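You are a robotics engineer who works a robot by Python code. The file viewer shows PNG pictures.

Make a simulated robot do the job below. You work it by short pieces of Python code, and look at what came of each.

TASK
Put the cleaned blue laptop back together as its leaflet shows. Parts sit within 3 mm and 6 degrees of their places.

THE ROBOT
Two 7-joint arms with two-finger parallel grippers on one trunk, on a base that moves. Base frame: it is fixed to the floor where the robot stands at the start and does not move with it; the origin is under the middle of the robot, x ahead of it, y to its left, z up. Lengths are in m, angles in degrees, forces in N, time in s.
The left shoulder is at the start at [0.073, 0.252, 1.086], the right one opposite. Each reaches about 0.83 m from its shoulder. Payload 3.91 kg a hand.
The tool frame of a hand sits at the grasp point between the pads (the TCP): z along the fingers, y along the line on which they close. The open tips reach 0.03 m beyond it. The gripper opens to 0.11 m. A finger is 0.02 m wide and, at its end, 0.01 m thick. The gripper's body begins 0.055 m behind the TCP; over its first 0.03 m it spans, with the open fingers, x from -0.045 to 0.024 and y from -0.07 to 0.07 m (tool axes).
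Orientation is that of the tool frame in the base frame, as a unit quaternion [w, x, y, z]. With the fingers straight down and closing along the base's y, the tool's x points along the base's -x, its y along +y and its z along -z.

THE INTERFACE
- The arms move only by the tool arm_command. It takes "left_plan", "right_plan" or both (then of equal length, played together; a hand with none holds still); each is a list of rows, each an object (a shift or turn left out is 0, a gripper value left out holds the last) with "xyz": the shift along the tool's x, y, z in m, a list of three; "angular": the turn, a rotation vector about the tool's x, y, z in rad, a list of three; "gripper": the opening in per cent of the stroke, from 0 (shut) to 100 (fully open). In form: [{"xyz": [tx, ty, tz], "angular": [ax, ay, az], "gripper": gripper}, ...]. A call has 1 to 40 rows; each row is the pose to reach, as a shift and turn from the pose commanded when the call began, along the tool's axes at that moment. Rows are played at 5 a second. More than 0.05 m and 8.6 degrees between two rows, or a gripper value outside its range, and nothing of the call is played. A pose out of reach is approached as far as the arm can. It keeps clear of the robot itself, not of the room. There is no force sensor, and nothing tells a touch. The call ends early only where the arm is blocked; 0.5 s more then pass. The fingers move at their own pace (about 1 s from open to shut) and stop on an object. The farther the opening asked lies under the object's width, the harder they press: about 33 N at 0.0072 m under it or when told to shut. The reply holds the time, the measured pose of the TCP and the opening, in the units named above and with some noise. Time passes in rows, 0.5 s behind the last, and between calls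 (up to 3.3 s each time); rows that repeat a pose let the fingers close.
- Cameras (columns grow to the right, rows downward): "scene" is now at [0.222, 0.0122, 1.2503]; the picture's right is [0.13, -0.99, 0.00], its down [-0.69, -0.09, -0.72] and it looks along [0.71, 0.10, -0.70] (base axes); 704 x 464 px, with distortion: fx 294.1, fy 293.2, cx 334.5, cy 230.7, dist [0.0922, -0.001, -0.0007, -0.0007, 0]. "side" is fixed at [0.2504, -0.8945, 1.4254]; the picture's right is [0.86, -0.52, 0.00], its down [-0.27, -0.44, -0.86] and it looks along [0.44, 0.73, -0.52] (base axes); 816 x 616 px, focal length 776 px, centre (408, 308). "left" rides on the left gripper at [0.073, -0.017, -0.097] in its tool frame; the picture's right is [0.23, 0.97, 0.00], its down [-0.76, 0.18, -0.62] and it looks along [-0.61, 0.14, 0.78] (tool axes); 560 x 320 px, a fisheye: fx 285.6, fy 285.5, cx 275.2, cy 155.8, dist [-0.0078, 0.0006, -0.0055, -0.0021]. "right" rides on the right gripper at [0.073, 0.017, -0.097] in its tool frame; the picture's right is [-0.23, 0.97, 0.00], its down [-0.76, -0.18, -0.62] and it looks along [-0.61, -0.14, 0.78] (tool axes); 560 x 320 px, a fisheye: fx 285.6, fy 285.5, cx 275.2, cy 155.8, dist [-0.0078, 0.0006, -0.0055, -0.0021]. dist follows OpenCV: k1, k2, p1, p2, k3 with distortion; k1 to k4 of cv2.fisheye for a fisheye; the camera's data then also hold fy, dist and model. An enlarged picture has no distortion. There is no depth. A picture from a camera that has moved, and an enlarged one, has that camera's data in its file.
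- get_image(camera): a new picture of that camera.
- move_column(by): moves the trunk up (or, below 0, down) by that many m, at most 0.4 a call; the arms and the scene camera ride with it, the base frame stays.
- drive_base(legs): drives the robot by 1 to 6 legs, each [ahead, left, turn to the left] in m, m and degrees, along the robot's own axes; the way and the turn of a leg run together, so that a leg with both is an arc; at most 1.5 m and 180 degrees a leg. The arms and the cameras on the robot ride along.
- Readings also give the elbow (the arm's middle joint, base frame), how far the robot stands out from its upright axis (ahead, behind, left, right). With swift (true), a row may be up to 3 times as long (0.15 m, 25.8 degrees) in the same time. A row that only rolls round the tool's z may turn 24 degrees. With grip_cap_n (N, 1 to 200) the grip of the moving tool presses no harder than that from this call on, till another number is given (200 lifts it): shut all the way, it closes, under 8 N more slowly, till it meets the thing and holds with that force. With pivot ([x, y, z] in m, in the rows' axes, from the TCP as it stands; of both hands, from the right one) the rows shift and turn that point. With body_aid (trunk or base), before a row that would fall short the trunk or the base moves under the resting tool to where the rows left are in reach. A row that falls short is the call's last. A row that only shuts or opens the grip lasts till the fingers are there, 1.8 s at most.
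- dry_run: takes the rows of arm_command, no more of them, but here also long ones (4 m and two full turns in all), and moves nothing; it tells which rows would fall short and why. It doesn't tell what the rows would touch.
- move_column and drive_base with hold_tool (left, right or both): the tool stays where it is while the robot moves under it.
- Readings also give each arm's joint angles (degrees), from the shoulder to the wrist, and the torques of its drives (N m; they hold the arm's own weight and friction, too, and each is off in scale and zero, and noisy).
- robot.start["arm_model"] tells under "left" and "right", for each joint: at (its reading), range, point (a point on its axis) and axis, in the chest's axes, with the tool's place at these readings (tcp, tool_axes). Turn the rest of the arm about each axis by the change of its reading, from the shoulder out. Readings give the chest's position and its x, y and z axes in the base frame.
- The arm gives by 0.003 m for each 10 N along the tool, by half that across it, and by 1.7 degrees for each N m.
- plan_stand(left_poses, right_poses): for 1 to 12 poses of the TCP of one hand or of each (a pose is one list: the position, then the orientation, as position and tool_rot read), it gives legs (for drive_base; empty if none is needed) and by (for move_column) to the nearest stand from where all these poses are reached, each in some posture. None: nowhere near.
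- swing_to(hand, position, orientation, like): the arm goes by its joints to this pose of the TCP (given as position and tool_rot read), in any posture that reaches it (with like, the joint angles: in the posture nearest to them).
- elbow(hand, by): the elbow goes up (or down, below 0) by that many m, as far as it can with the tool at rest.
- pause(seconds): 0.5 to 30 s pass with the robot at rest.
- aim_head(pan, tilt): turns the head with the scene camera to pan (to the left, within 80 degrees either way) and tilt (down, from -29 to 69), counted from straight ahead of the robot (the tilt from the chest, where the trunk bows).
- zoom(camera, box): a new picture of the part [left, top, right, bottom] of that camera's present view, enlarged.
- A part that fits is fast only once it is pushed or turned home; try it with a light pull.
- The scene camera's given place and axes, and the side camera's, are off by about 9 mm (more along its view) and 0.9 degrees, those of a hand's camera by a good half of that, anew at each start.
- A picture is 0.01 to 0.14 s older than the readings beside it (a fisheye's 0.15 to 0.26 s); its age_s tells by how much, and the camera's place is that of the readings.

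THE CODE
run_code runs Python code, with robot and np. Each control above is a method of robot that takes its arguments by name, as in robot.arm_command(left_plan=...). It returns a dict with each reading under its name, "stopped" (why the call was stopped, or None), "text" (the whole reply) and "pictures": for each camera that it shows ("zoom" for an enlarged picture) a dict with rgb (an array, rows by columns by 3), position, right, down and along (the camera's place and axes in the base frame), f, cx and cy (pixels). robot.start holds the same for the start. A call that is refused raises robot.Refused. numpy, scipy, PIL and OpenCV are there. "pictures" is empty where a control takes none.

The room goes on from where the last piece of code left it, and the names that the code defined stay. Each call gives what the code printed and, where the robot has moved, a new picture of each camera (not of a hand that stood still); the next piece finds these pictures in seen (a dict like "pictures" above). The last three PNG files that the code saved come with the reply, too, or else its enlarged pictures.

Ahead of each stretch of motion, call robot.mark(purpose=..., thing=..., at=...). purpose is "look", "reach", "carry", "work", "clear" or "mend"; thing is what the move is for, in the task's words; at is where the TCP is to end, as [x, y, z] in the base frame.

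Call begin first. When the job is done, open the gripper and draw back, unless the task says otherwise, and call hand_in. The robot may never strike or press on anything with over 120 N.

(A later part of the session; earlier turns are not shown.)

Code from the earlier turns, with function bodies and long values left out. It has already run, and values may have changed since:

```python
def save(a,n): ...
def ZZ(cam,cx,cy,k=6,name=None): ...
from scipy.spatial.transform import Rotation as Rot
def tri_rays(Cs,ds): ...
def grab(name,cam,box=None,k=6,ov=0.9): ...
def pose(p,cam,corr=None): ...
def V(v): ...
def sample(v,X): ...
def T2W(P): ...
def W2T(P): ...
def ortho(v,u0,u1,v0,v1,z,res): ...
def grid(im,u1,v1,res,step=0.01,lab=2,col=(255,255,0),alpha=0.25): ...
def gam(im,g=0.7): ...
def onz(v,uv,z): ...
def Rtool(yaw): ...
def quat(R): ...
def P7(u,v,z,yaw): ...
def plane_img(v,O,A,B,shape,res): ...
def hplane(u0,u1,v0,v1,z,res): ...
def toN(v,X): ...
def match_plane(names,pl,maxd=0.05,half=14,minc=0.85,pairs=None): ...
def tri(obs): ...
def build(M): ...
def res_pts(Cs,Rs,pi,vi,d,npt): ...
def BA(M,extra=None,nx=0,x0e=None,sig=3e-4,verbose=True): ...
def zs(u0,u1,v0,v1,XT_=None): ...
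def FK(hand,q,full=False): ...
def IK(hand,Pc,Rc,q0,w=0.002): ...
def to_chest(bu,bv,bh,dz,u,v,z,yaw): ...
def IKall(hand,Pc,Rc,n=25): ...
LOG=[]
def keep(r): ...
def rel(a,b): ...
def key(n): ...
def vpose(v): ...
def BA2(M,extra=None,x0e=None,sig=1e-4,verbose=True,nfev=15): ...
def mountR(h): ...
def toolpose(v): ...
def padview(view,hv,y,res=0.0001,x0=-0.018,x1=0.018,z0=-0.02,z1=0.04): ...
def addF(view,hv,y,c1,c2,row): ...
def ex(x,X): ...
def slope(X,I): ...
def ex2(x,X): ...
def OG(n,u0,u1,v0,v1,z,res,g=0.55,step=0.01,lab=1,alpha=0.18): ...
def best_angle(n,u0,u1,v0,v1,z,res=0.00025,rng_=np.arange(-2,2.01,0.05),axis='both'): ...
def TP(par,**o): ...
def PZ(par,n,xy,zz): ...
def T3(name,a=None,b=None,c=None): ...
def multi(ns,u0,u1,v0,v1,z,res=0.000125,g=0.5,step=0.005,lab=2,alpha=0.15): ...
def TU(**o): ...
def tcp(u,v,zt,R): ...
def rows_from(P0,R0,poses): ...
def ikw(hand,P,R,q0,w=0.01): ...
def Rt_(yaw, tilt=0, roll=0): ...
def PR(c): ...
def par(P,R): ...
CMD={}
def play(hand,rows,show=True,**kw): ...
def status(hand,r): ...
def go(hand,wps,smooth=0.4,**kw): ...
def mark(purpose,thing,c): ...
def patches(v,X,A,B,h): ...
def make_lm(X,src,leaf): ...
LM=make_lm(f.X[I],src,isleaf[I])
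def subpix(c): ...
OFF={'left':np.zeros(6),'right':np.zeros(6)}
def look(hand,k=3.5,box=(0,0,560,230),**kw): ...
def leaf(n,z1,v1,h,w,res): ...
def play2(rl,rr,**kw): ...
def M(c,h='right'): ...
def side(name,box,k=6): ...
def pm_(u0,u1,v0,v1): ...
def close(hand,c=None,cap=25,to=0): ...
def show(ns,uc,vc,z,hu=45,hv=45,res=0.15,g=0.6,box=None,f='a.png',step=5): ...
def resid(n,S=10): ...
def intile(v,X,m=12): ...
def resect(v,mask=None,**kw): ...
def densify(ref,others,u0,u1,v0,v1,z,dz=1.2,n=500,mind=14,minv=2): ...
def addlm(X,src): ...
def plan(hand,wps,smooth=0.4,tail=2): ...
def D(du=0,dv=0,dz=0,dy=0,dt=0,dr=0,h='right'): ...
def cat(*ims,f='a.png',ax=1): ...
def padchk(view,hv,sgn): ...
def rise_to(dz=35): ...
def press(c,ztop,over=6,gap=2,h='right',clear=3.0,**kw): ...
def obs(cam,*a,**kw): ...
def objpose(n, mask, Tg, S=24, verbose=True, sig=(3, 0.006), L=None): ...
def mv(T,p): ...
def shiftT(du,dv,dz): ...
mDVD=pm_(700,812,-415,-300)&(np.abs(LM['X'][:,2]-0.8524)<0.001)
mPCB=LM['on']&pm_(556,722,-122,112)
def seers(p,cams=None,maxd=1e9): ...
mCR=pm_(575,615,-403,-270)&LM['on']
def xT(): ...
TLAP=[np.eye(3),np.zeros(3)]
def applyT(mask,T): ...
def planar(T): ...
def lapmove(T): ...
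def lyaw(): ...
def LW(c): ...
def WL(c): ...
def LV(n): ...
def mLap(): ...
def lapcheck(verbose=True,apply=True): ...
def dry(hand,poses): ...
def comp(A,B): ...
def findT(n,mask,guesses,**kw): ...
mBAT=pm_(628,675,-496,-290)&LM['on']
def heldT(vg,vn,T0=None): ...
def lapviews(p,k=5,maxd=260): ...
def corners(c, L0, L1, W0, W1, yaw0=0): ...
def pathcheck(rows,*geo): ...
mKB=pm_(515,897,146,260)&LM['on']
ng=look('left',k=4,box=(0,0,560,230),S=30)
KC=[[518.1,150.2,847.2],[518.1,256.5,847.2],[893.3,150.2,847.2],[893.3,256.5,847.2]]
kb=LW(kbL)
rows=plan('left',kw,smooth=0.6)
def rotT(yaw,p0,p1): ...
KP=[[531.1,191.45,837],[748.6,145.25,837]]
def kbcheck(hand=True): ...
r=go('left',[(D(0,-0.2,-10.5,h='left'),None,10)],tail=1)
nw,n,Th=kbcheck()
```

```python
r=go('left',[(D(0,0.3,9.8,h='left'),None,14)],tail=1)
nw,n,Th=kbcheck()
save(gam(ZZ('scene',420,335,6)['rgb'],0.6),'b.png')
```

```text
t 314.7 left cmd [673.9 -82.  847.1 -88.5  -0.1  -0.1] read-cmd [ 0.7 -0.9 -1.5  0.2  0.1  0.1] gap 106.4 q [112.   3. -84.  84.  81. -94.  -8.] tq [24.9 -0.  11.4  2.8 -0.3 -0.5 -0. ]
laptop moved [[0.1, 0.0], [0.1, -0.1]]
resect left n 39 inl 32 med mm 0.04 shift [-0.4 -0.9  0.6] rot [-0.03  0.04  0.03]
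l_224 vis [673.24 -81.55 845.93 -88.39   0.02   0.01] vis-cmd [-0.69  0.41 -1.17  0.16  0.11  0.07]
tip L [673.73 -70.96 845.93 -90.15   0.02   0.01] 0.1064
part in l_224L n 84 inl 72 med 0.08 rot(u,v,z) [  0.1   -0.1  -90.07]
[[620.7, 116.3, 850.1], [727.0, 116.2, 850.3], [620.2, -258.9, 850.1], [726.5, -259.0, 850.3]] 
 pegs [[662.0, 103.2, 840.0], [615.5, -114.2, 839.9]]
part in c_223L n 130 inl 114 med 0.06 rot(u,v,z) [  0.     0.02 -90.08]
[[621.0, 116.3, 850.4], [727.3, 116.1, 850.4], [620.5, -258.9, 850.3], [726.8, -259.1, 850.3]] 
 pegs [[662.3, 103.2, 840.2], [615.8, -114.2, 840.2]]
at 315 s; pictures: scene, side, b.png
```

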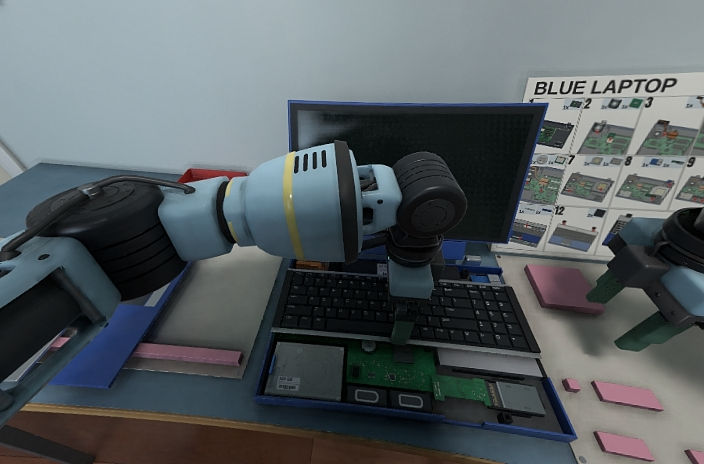

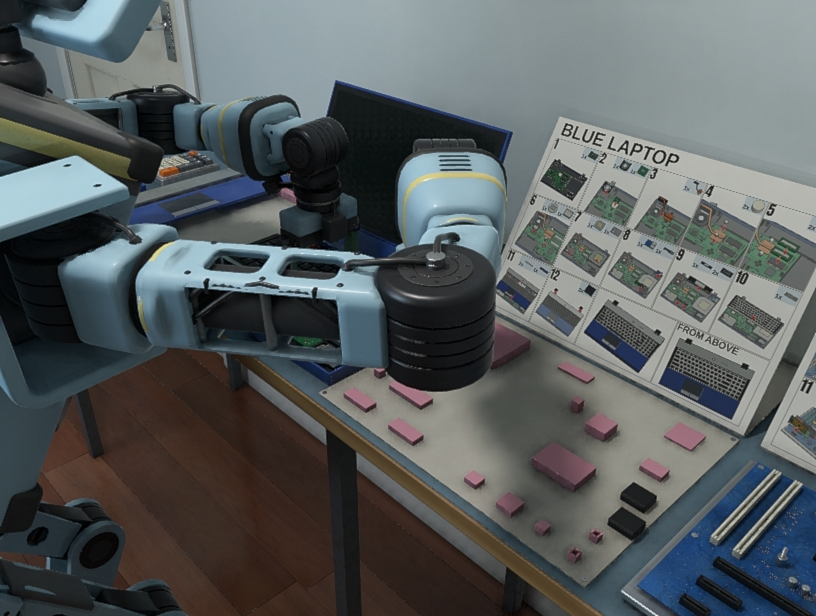

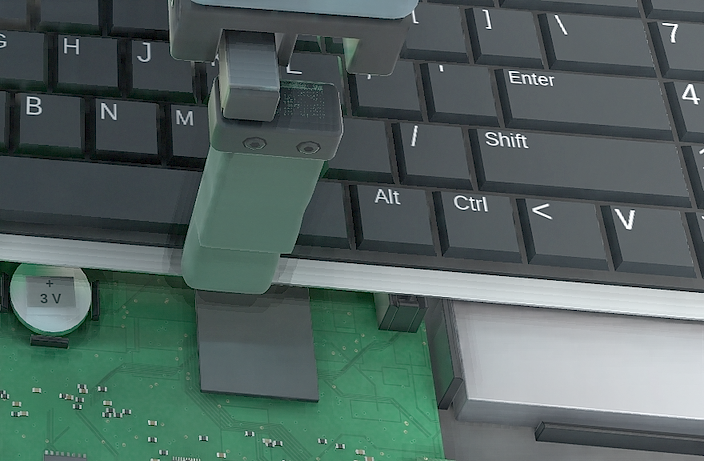

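```python
TKB=objpose(LV(nw),mKB,heldT(ng,LV(n)),sig=(1,0.006));print(mv(TKB,KC))
x=W2T((LM['X']-TLAP[1])@TLAP[0])*1000
cov=mLap()&(x[:,0]>612)&(x[:,0]<736)&(x[:,2]<845);LM['on']&=~cov
applyT(mKB,comp(TLAP,TKB));LM['on']|=mKB
S_=[(k,d,o) for k,d,o in seers([789,105,888]) if not k.startswith('c_') and not k.endswith('L')];print(S_[:16])
ks=['c_144','r_8','r_55','r_97','left1','scene0']
ims=[show([k],792,95,888,hu=22,hv=30,res=0.12,g=0.5,f=None) for k in ks]
cat(cat(*ims[:3],f=None),cat(*ims[3:],f=None),ax=0)
```

```text
part in c_223L n 130 inl 114 med 0.06 rot(u,v,z) [  0.     0.02 -90.08]
[[ 621.   116.3  850.4]
 [ 727.3  116.1  850.4]
 [ 620.5 -258.9  850.3]
 [ 726.8 -259.1  850.3]]
[('r_8', 156, [-100, -100, 67]), ('r_25', 158, [-100, -101, 71]), ('r_4', 161, [-100, -99, 79]), ('l_212', 189, [-152, 85, 75]), ('l_213', 189, [-152, 85, 75]), ('r_55', 195, [-151, -101, 74]), ('r_51', 196, [-151, -101, 76]), ('r_54', 196, [-151, -101, 73]), ('l_210', 196, [-152, 85, 91]), ('r_48', 198, [-151, -101, 78]), ('r_45', 199, [-150, -101, 86]), ('l_215', 199, [-152, 85, 96]), ('r_62', 246, [-213, -102, 72]), ('r_63', 246, [-213, -101, 72]), ('r_60', 250, [-213, -101, 85]), ('r_135', 266, [-239, -77, 92])]
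at 315 s; pictures: a.png
```

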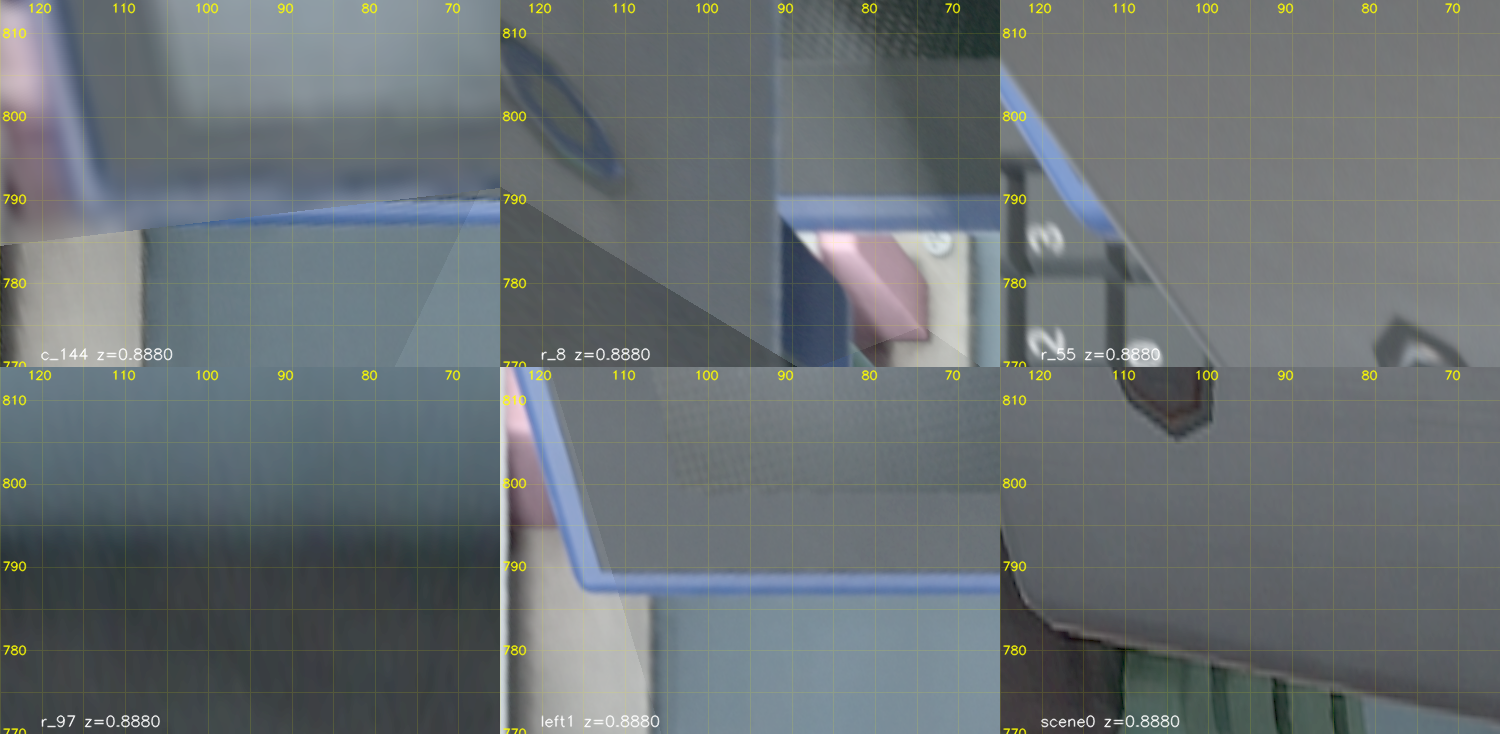

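```python
mark('clear','keyboard',kb+[0,0,50,0,0,0])
c=D(0,0,-1.5,h='left')
play('left',np.array([np.r_[c,0],np.r_[c,110]]))
OFF['left']=np.array([-0.7,0.1,0.7,0.1,-0.05,0.0])
tg=[534.0,416.8,843.4,0,0,0];mark('reach','top strip',tg)
r=go('left',[(D(0,0,28,h='left'),None,70),(D(-15,40,55,8,h='left'),100,150),(M([540,395,895,-5,0,0],'left'),54,220),(M([534,416.8,875,0,0,0],'left'),54,100),(M([534,416.8,857,0,0,0],'left'),54,50)])
nw=lapcheck();n=look('left',k=4,box=(0,0,560,230),S=30)
a=show([n],560,370,847.2,hu=50,hv=95,res=0.14,g=0.6,f=None,box=[(705.7,416.8,375.2,43.8),(705.7,329.1,375.2,92.2)])
b=show([nw],560,370,847.2,hu=50,hv=95,res=0.14,g=0.6,f=None,box=[(705.7,416.8,375.2,43.8),(705.7,329.1,375.2,92.2)])
cat(a,b,ax=0)
```

```text
t 315.6 left cmd [673.9 -82.  845.6 -88.5  -0.1  -0.1] read-cmd [ 1.1 -1.  -0.1  0.2  0.1  0.1] gap 109.7 q [112.   3. -84.  83.  81. -94.  -8.] tq [21.4 -0.8  9.2  2.3 -0.  -0.2 -0.2]
t 320.1 left cmd [534.7 416.7 856.3  -0.1   0.    0. ] read-cmd [ 1.  -0.4 -0.5 -0.  -0.2  0.2] gap 54.2 q [101.  96. -75. 128.  89. -86.  34.] tq [ 6.6  4.9  8.5  1.4 -0.1 -0.2 -0.2]
laptop moved [[0.1, -0.1], [0.2, 0.0]]
no landmarks
l_226 vis [535.53 418.18 855.59  -0.05  -0.11   0.23] vis-cmd [ 0.83  1.48 -0.71  0.05 -0.16  0.23]
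at 320 s; pictures: scene, left, side, a.png
```

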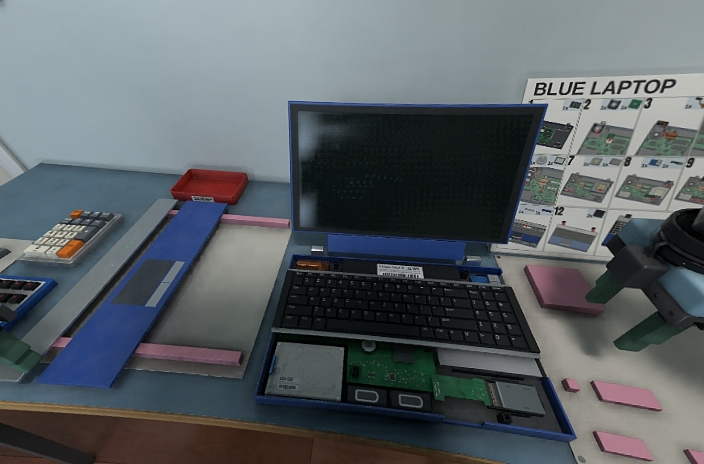

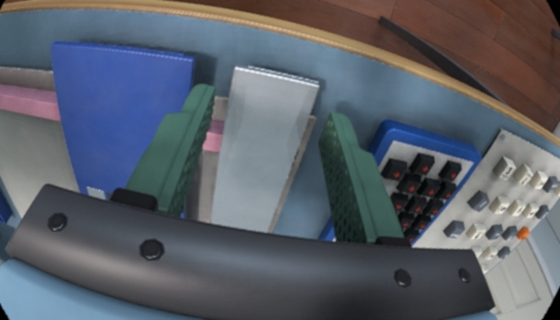

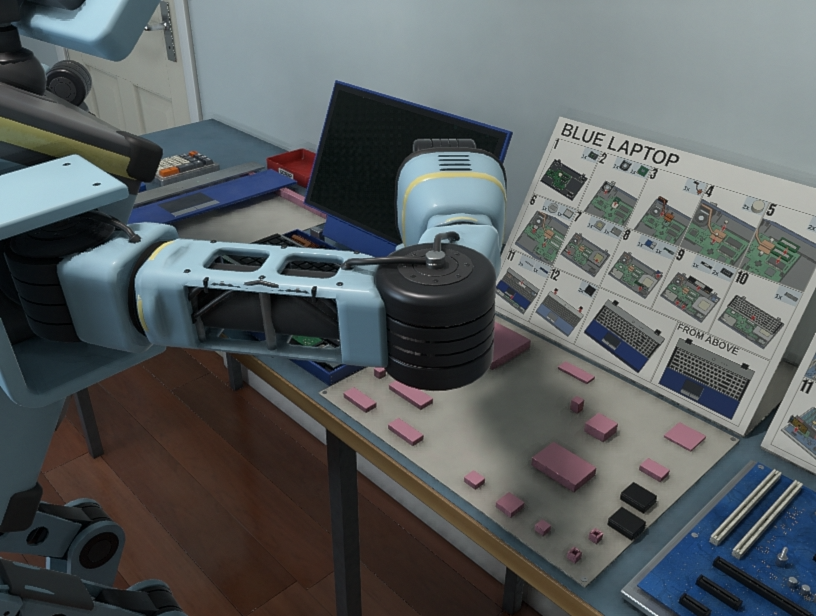

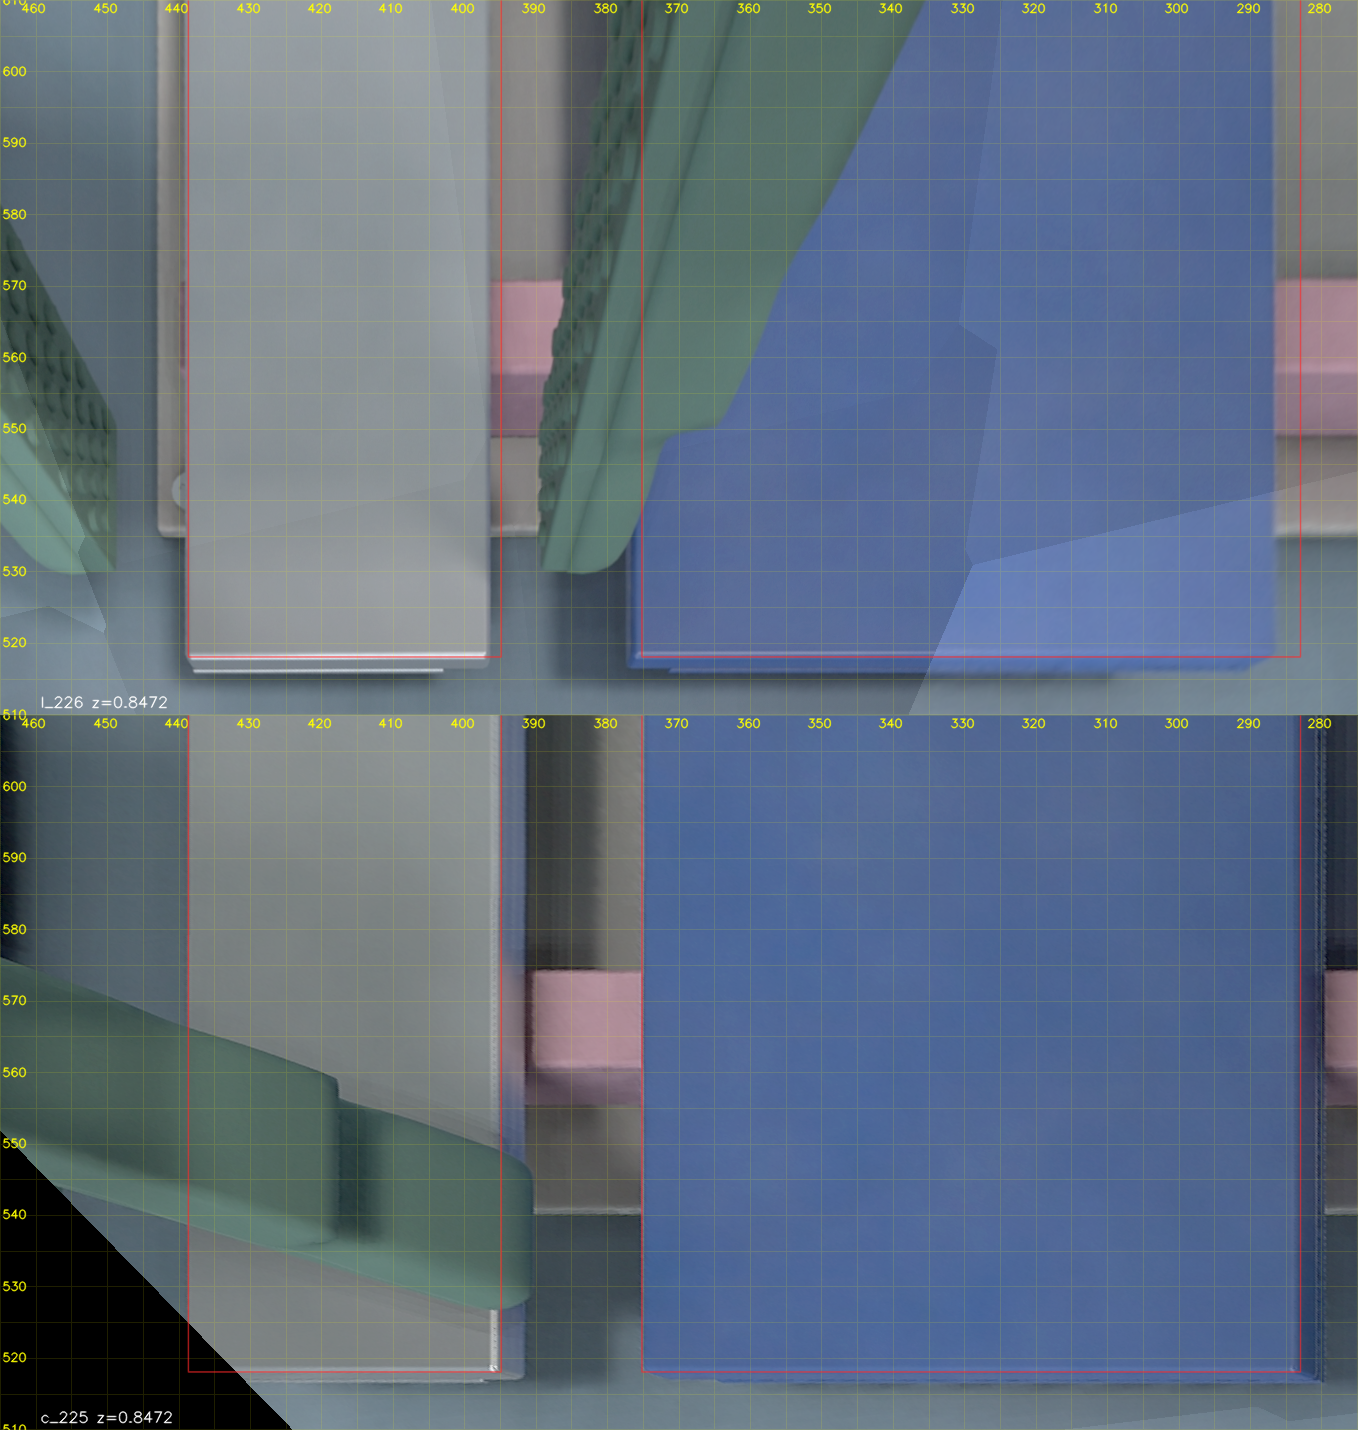

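```python
ims=[show([k],680,330,846.2,hu=55,hv=52,res=0.16,g=0.6,f=None) for k in ('l_210','c_206')]
cat(*ims,f='a.png')
XP=densify('c_206',['l_210','l_212','l_209'],620,732,285,372,846.5,dz=2.5,n=30,mind=12,minv=1)
print((W2T(XP)*1000).round(1))
```

```text
30 8 [847.4808 847.7631 847.8443]
[[678.  294.1 847.8]
 [677.7 308.2 847.8]
 [674.4 308.3 847.8]
 [674.2 294.6 847.8]
 [721.1 294.5 847.8]
 [676.3 305.  847.5]
 [721.4 312.6 847.6]
 [631.3 362.5 847.5]]
at 320 s; pictures: a.png
```

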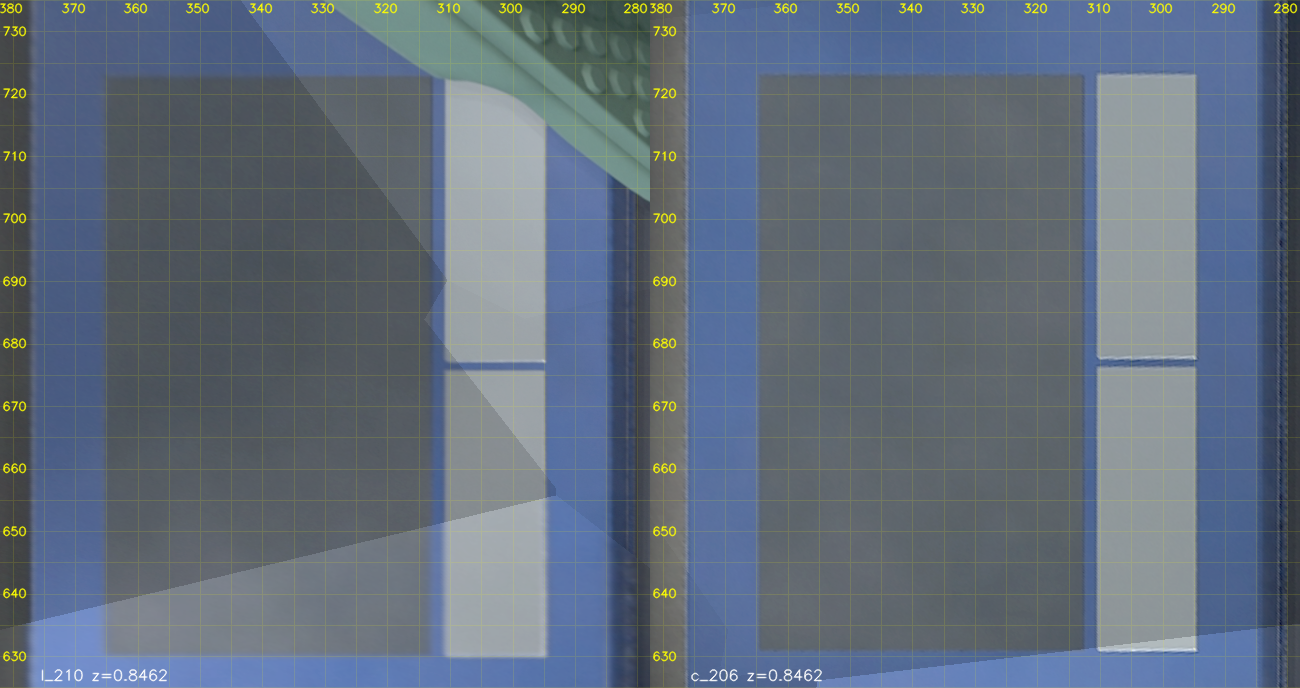

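```python
addlm(XP,'c_206');mPR=np.zeros(len(LM['X']),bool);mPR[-len(XP):]=True
def padm(m): return np.r_[m,np.zeros(len(LM['X'])-len(m),bool)]
mKB=padm(mKB);mBAT=padm(mBAT);mDVD=padm(mDVD);mCR=padm(mCR);mPCB=padm(mPCB)
OFF['left']=np.array([0.0,0.2,2.0,0.05,-0.15,0.1])
go('left',[(M([534.0,417.0,843.3,0,0,0],'left'),50,28)],tail=2)
gp=close('left',cap=200);print(gp)
o=OFF['left'].copy();ng=look('left',k=4,box=(0,0,560,230),S=30);OFF['left']=o;nw=lapcheck()
a=show([ng],550,370,847.2,hu=40,hv=95,res=0.14,g=0.6,f=None,box=[(705.7,416.8,375.2,43.8),(705.7,329.1,375.2,92.2)])
b=show([nw],550,370,847.2,hu=40,hv=95,res=0.14,g=0.6,f=None,box=[(705.7,416.8,375.2,43.8),(705.7,329.1,375.2,92.2)])
cat(a,b,ax=0);save(gam(ZZ('scene',30,360,10)['rgb'],0.6),'b.png')
```

```text
t 321.6 left cmd [534.  416.8 841.3  -0.    0.2  -0.1] read-cmd [-0.4 -0.6 -1.3 -0.1 -0.3  0.3] gap 50.9 q [100.  95. -77. 129.  87. -83.  34.] tq [ 6.9  5.   8.7  1.3  0.  -0.3 -0.2]
t 322.6 left cmd [534.  416.8 841.3  -0.    0.2  -0.1] read-cmd [-0.4 -0.6 -1.2 -0.1 -0.3  0.3] gap 42.8 q [100.  95. -77. 129.  87. -83.  34.] tq [ 7.3  4.9  8.6  1.4 -0.  -0.2 -0.2]
42.8
too few matches 0
l_227 vis [532.36 417.16 841.36  -0.06  -0.08   0.13] vis-cmd [-1.64  0.36  0.06 -0.01 -0.23  0.23]
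laptop moved [[0.1, -0.1], [0.2, 0.0]]
at 323 s; pictures: scene, left, side, a.png, b.png
```

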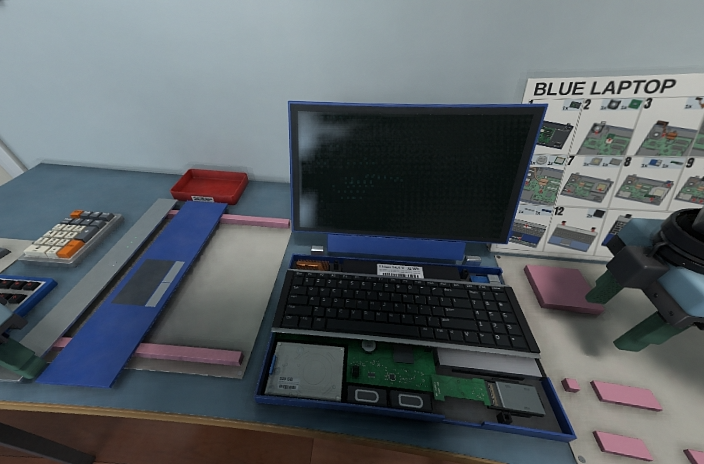

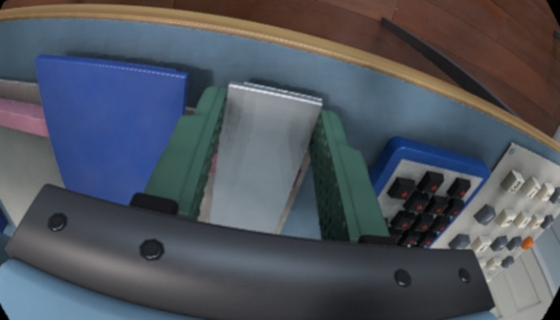

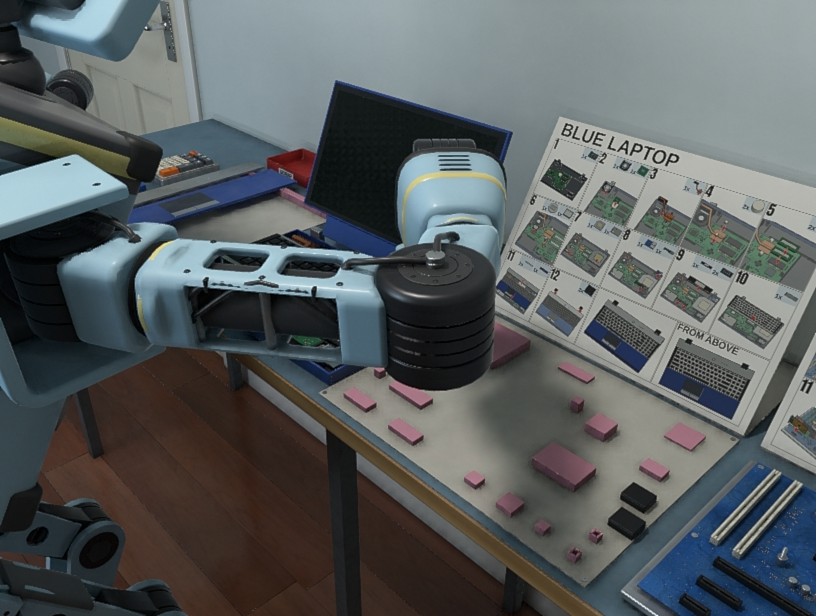

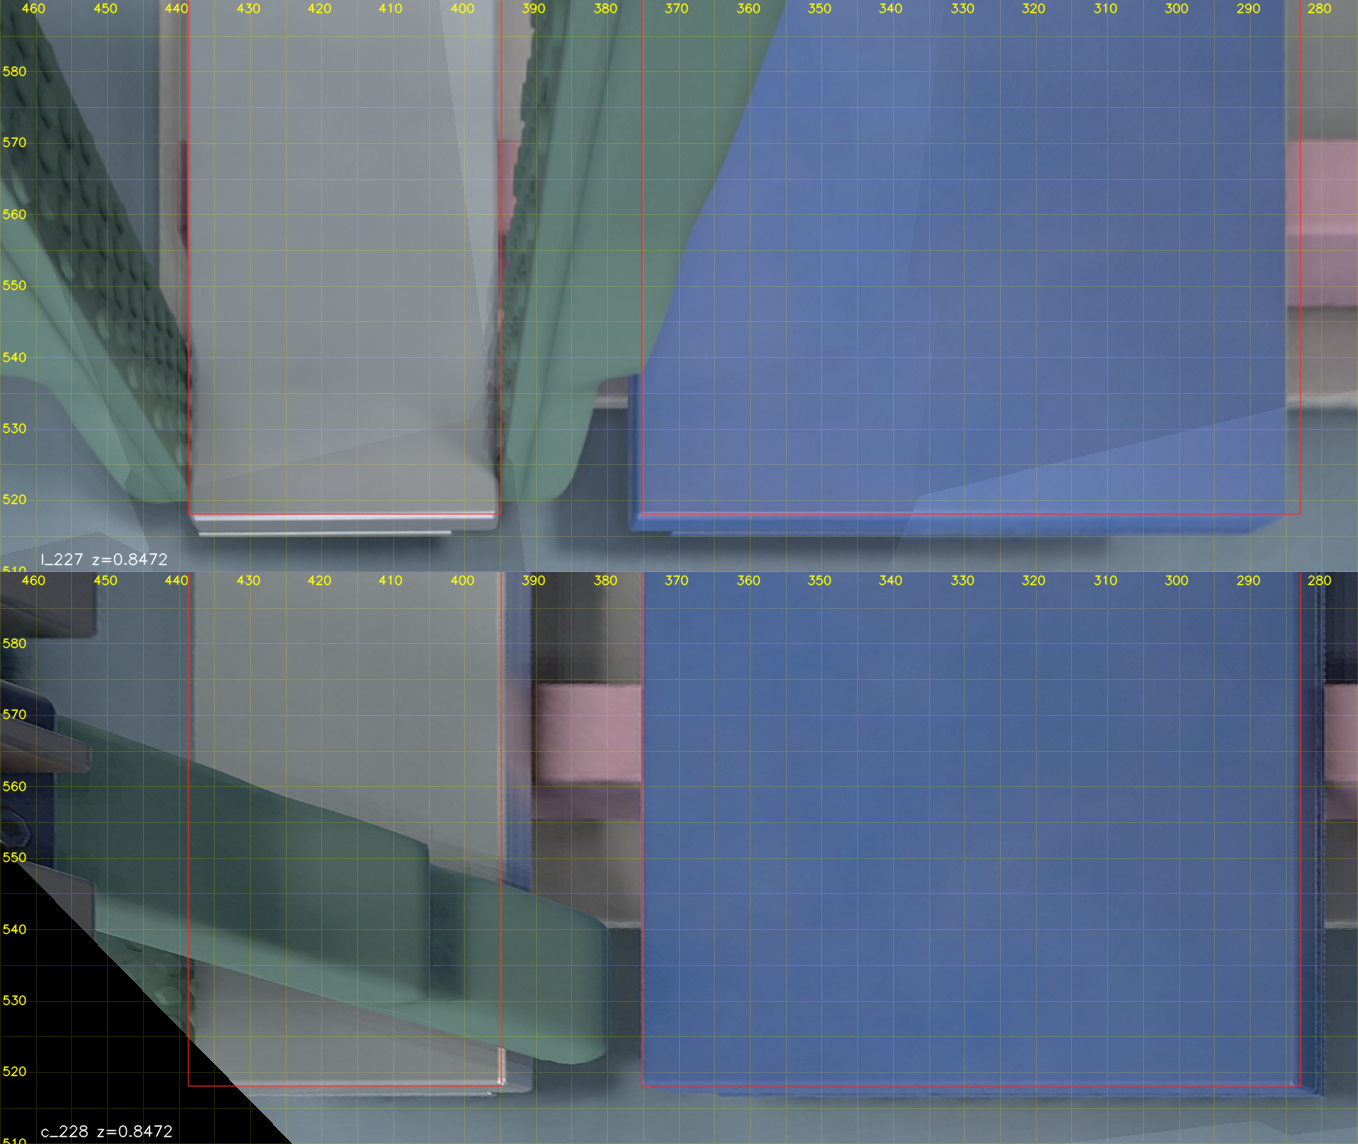

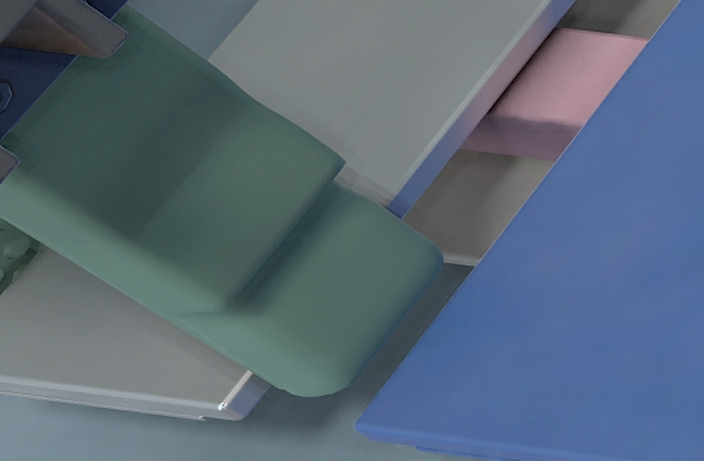

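```python
stL=np.array([749.4,99.5,851.2,-90,0,0]);mark('carry','top strip',LW(stL))
r=go('left',[(D(0,0,30,h='left'),None,35)],tail=0)
nw=lapcheck()
a=show([nw],893,416,877,hu=40,hv=55,res=0.16,g=0.6,f=None,box=[(705.7,416.0,375.2,43.8)])
b=show([nw],706,416,877,hu=40,hv=55,res=0.16,g=0.6,f=None,box=[(705.7,416.0,375.2,43.8),(705.7,414.2,12,12)])
cat(a,b);print(r['left_finger_gap'])
save(gam(ZZ('side',180,175,6)['rgb'],0.7),'b.png')
```

```text
t 324.5 left cmd [534.  416.8 871.3  -0.    0.2  -0.1] read-cmd [-0.6 -1.8 -2.  -0.1 -0.   0.2] gap 42.8 q [102.  96. -73. 129.  91. -88.  34.] tq [ 7.2  4.1  8.5  0.7 -0.1 -0.2 -0.2]
laptop moved [[0.1, -0.1], [0.2, 0.0]]
0.0428
at 325 s; pictures: scene, left, side, a.png, b.png
```

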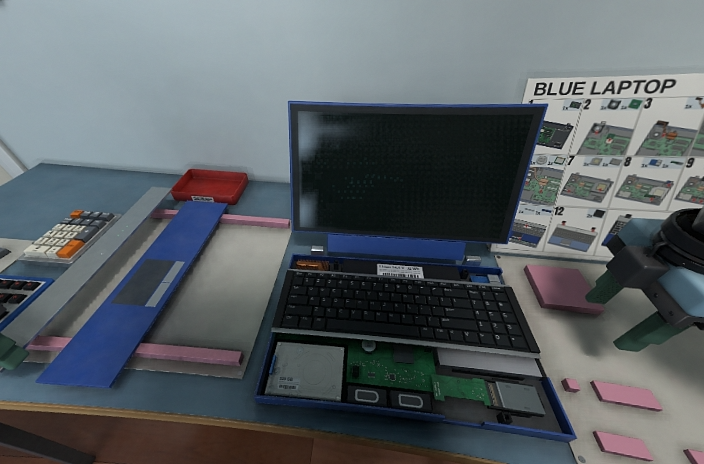

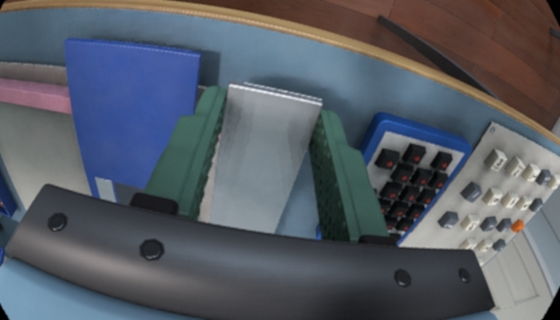

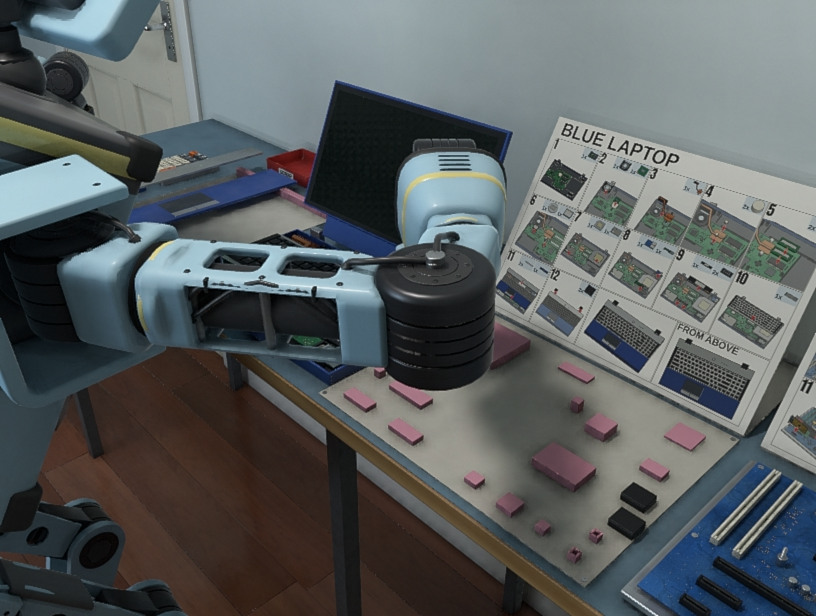

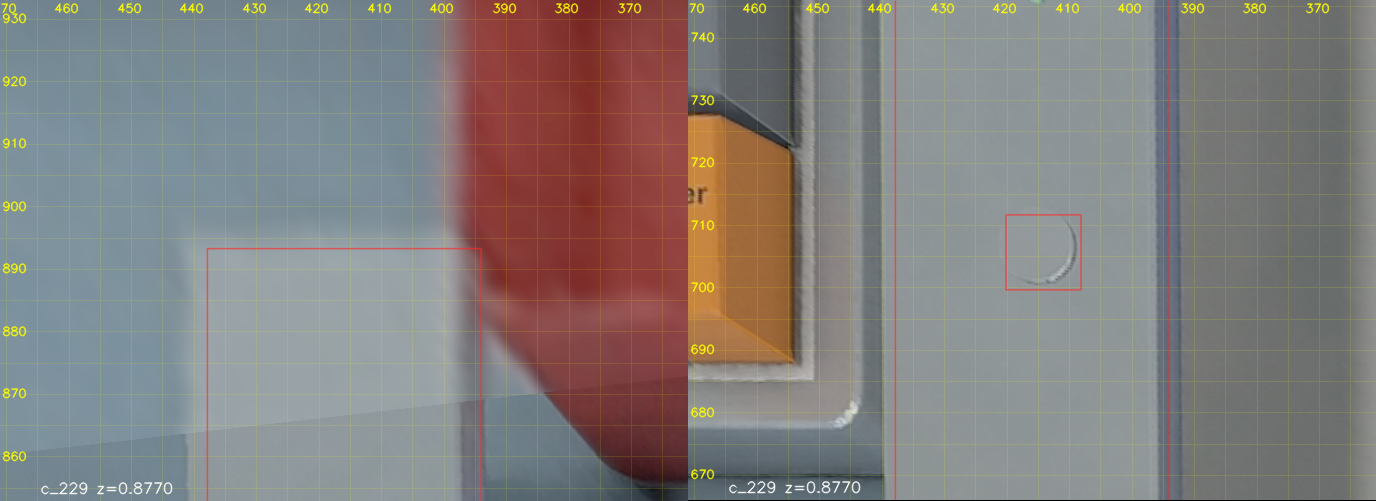

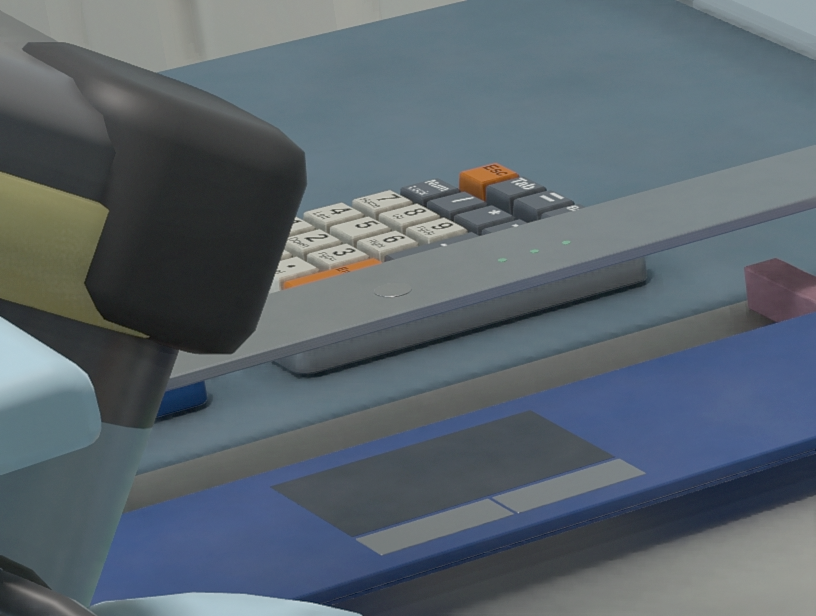

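```python
print(W2T(Rt_(-90,0,-2.5).apply([0,0,1])))
stL=np.array([749.4,100.5,851.6,-90,0,-2.5]);OFF['left']=np.array([-0.7,0.0,0.8,0.2,0.1,0.05])
kw=[([536,420,888,-8,0,0],None,60),([535,400,890,-58,0,0],None,130),([600,280,888,-80,0,0],None,150),(M(LW(stL+[-32,12,28,0,0,0]),'left'),None,150),(M(LW(stL+[-9,0,11,0,0,0]),'left'),None,45)]
rows=plan('left',kw,smooth=0.6)
pathcheck(rows[::2],-15,360.3,-22,22);dry('left',[k[0] for k in kw]+[M(LW(stL),'left')])
```

```text
[ 0.0436 -0.     -0.999 ]
[534. 417. 873.  -1.   0.  -0.] max u near screen None min u 519.0 min v 389.0
[535. 418. 884.  -9.   0.  -0.] max u near screen None min u 517.0 min v 339.0
[536. 414. 889. -24.   0.   0.] max u near screen None min u 513.0 min v 247.0
[535. 407. 889. -40.   0.   0.] max u near screen None min u 510.0 min v 160.0
[539. 395. 890. -55.   0.   0.] max u near screen 771.0 min u 512.0 min v 88.0
[559. 356. 889. -66.   0.   0.] max u near screen 729.0 min u 533.0 min v 18.0
[587. 304. 888. -75.  -0.  -0.] max u near screen 701.0 min u 562.0 min v -50.0
[617. 253. 887. -81.  -0.  -0.] max u near screen 694.0 min u 593.0 min v -106.0
[649. 203. 884. -84.  -0.  -1.] max u near screen 709.0 min u 625.0 min v -158.0
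[681. 153. 881. -86.  -0.  -2.] max u near screen 724.0 min u 658.0 min v -208.0
[708. 112. 877. -88.  -0.  -2.] max u near screen 739.0 min u 686.0 min v -249.0
[725.  97. 869. -88.  -0.  -3.] max u near screen 753.0 min u 703.0 min v -264.0
[734.  92. 863. -88.  -0.  -3.] max u near screen 762.0 min u 712.0 min v -268.0
[735.  92. 862. -88.  -0.  -3.] max u near screen 763.0 min u 713.0 min v -269.0
every row is in reach
at 325 s; pictures: scene, side
```

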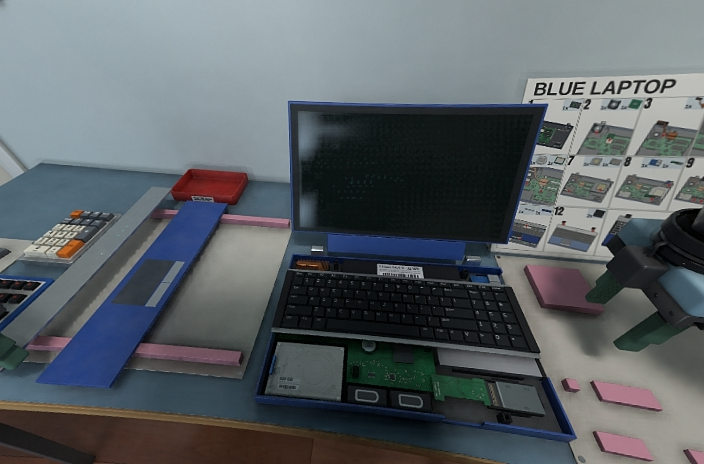

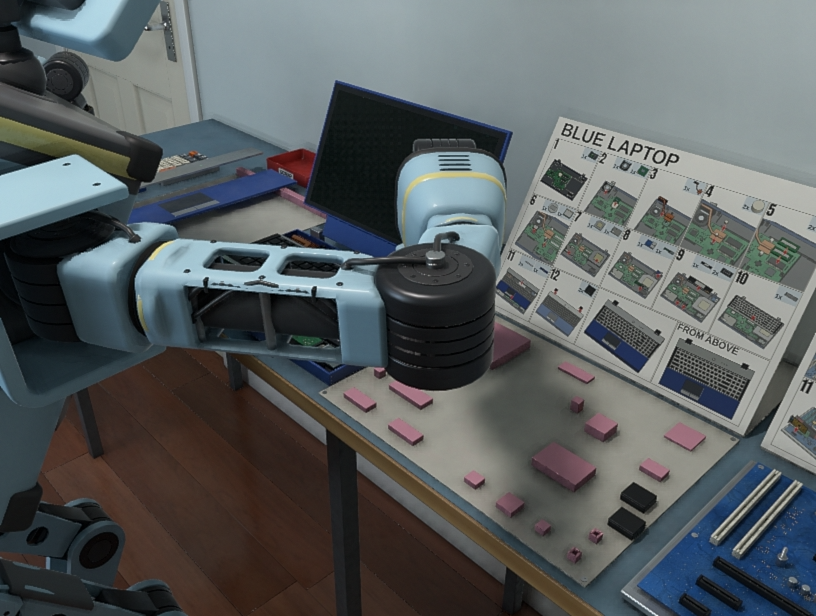

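```python
kw[1]=([530,412,890,-58,0,0],None,130)
rows=plan('left',kw,smooth=0.6);r=play('left',rows)
def stcheck(z,f='a.png'):
    nw=lapcheck();n=look('left',k=4,box=(0,0,560,230),S=30);tl=WL(V(n)['tip']);print('tip L',tl.round(2),LOG[-1]['left_finger_gap'])
    nr=look('right',k=4,box=(100,120,460,240))
    z=tl[2]+4.3 if z is None else z
    B=[(749.4,-72.2,43.8,375.2)]
    a=[show([LV(k)],748,88,z,hu=36,hv=34,res=0.13,g=0.55,f=None,box=B) for k in (n,nw)]
    b=[show([LV(k)],748,-235,z,hu=36,hv=34,res=0.13,g=0.55,f=None,box=B) for k in (nr,nw)]
    cat(cat(*a,f=None),cat(*b,f=None),ax=0,f=f);return nw,n,nr,tl
nw,n,nr,tl=stcheck(None)
```

```text
t 330.4 left cmd [735.3  91.9 861.8 -88.4  -0.1  -2.6] read-cmd [ 0.7 -2.7 -0.4 -0.   0.1  0.2] gap 42.8 q [113.  28. -80.  93.  81. -95. -24.] tq [22.4  1.  10.2  2.3 -0.  -0.2 -0.2]
laptop moved [[0.0, -0.1], [0.1, -0.1]]
resect left n 45 inl 36 med mm 0.09 shift [0.6 0.8 1.1] rot [-0.01  0.02  0.01]
l_231 vis [735.17  91.69 862.44 -88.37  -0.06  -2.51] vis-cmd [-0.16 -0.18  0.64  0.08  0.04  0.04]
tip L [740.93 100.31 862.44 -90.12  -0.06  -2.51] 0.0428
resect right n 7 inl 7 med mm 0.05 shift [-0.4 -0.2  0.8] rot [0.02 0.03 0.  ]
r_232 vis [ 659.93 -345.1   889.98   90.22   -0.07   -0.12] vis-cmd [-0.07 -0.1   1.98  0.22 -0.07 -0.12]
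at 330 s; pictures: scene, left, side, a.png
```

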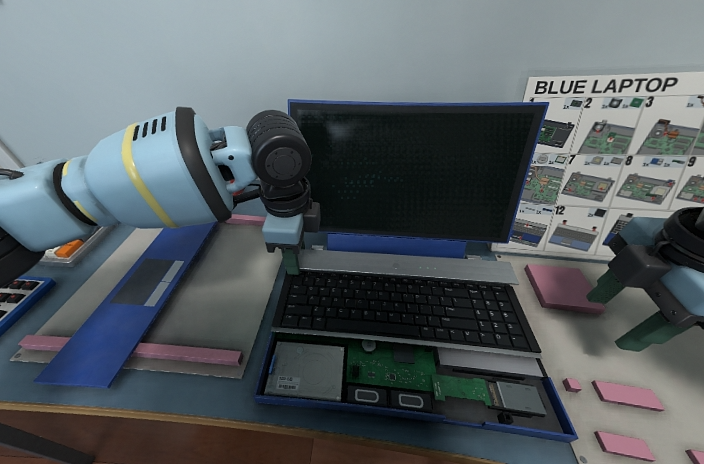

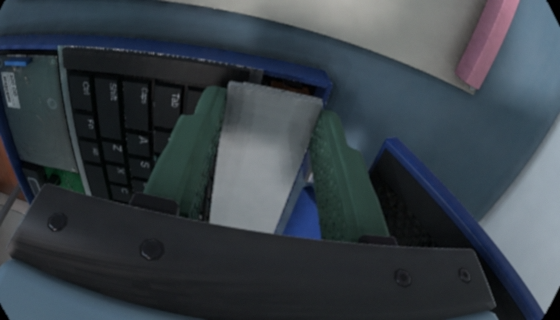

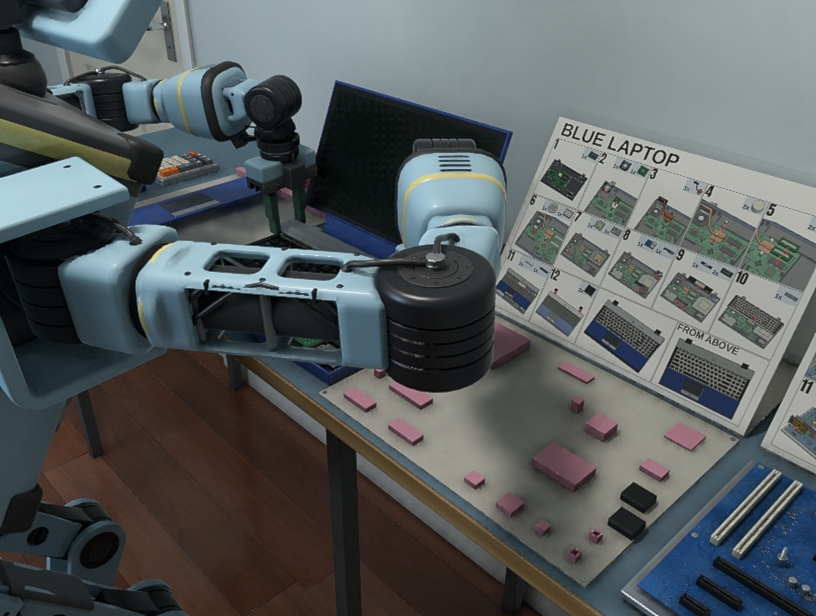

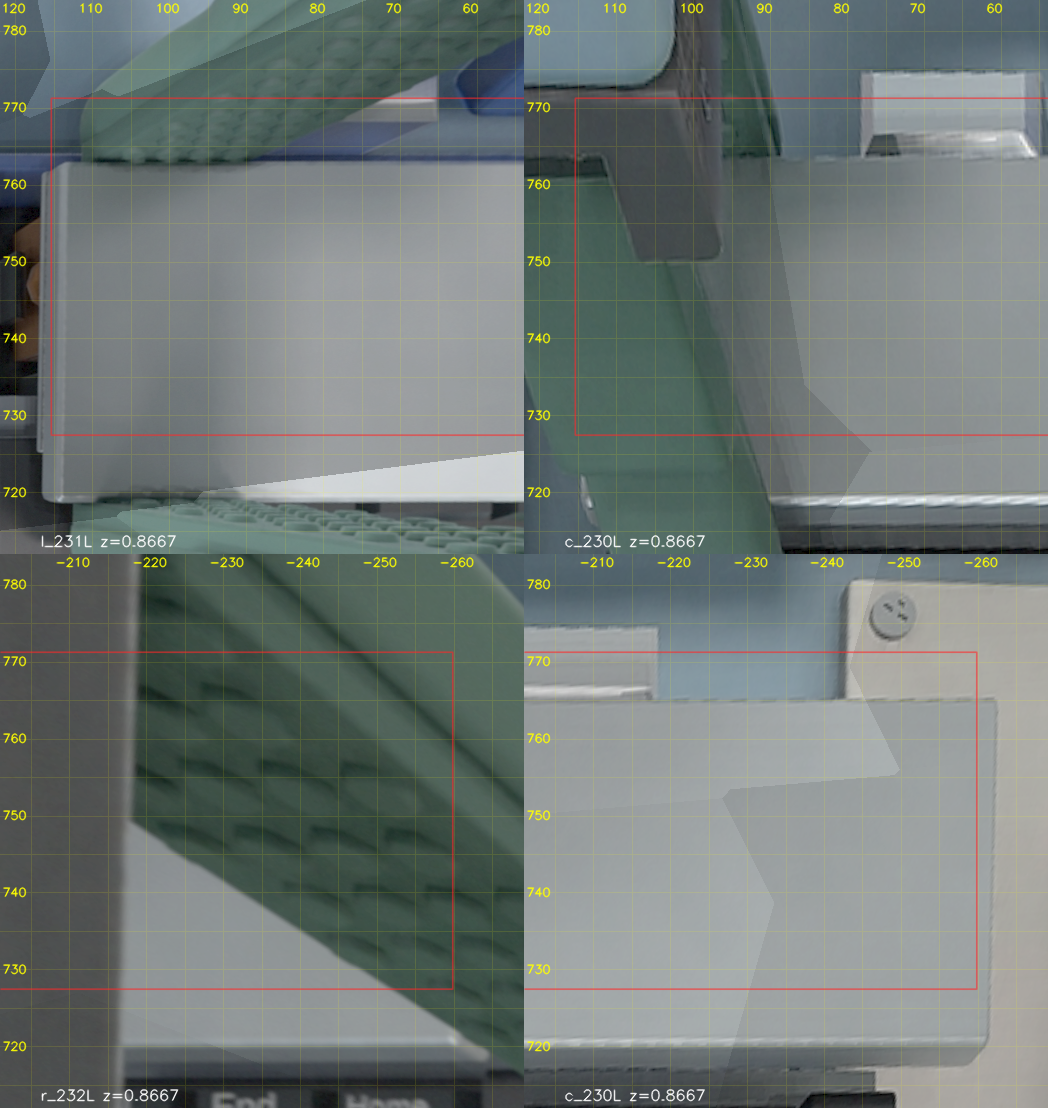

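```python
def DL(du=0,dv=0,dz=0,dy=0,dt=0,dr=0,h='left'):
    a=np.radians(lyaw());return CMD[h]+[du*np.cos(a)-dv*np.sin(a),du*np.sin(a)+dv*np.cos(a),dz,dy,dt,dr]
r=go('left',[(DL(7.5,1.0,-2.5,-0.1,-0.3),None,18),(DL(8.2,1.0,-7,-0.1,-0.65),None,12)],tail=2)
nw,n,nr,tl=stcheck(None)
```

```text
t 332.3 left cmd [743.5  93.1 854.8 -88.5  -0.8  -2.6] read-cmd [ 0.4 -0.9 -2.2  0.2  0.2  0.2] gap 42.8 q [112.  27. -81.  91.  80. -95. -25.] tq [22.3  0.8  9.9  2.  -0.  -0.1 -0.2]
laptop moved [[0.0, -0.1], [-0.0, -0.1]]
resect left n 54 inl 42 med mm 0.13 shift [ 1.7 -0.3  1.8] rot [ 0.   -0.   -0.06]
l_234 vis [742.9   93.37 855.17 -88.35  -0.62  -2.34] vis-cmd [-0.6   0.25  0.37  0.2   0.13  0.21]
tip L [748.71 101.74 855.17 -90.1   -0.62  -2.34] 0.0428
resect right n 7 inl 7 med mm 0.06 shift [-0.3 -0.4  0.8] rot [0.02 0.03 0.  ]
r_235 vis [ 659.93 -345.18  890.     90.23   -0.06   -0.12] vis-cmd [-0.07 -0.18  2.    0.23 -0.06 -0.12]
at 332 s; pictures: scene, left, side, a.png
```

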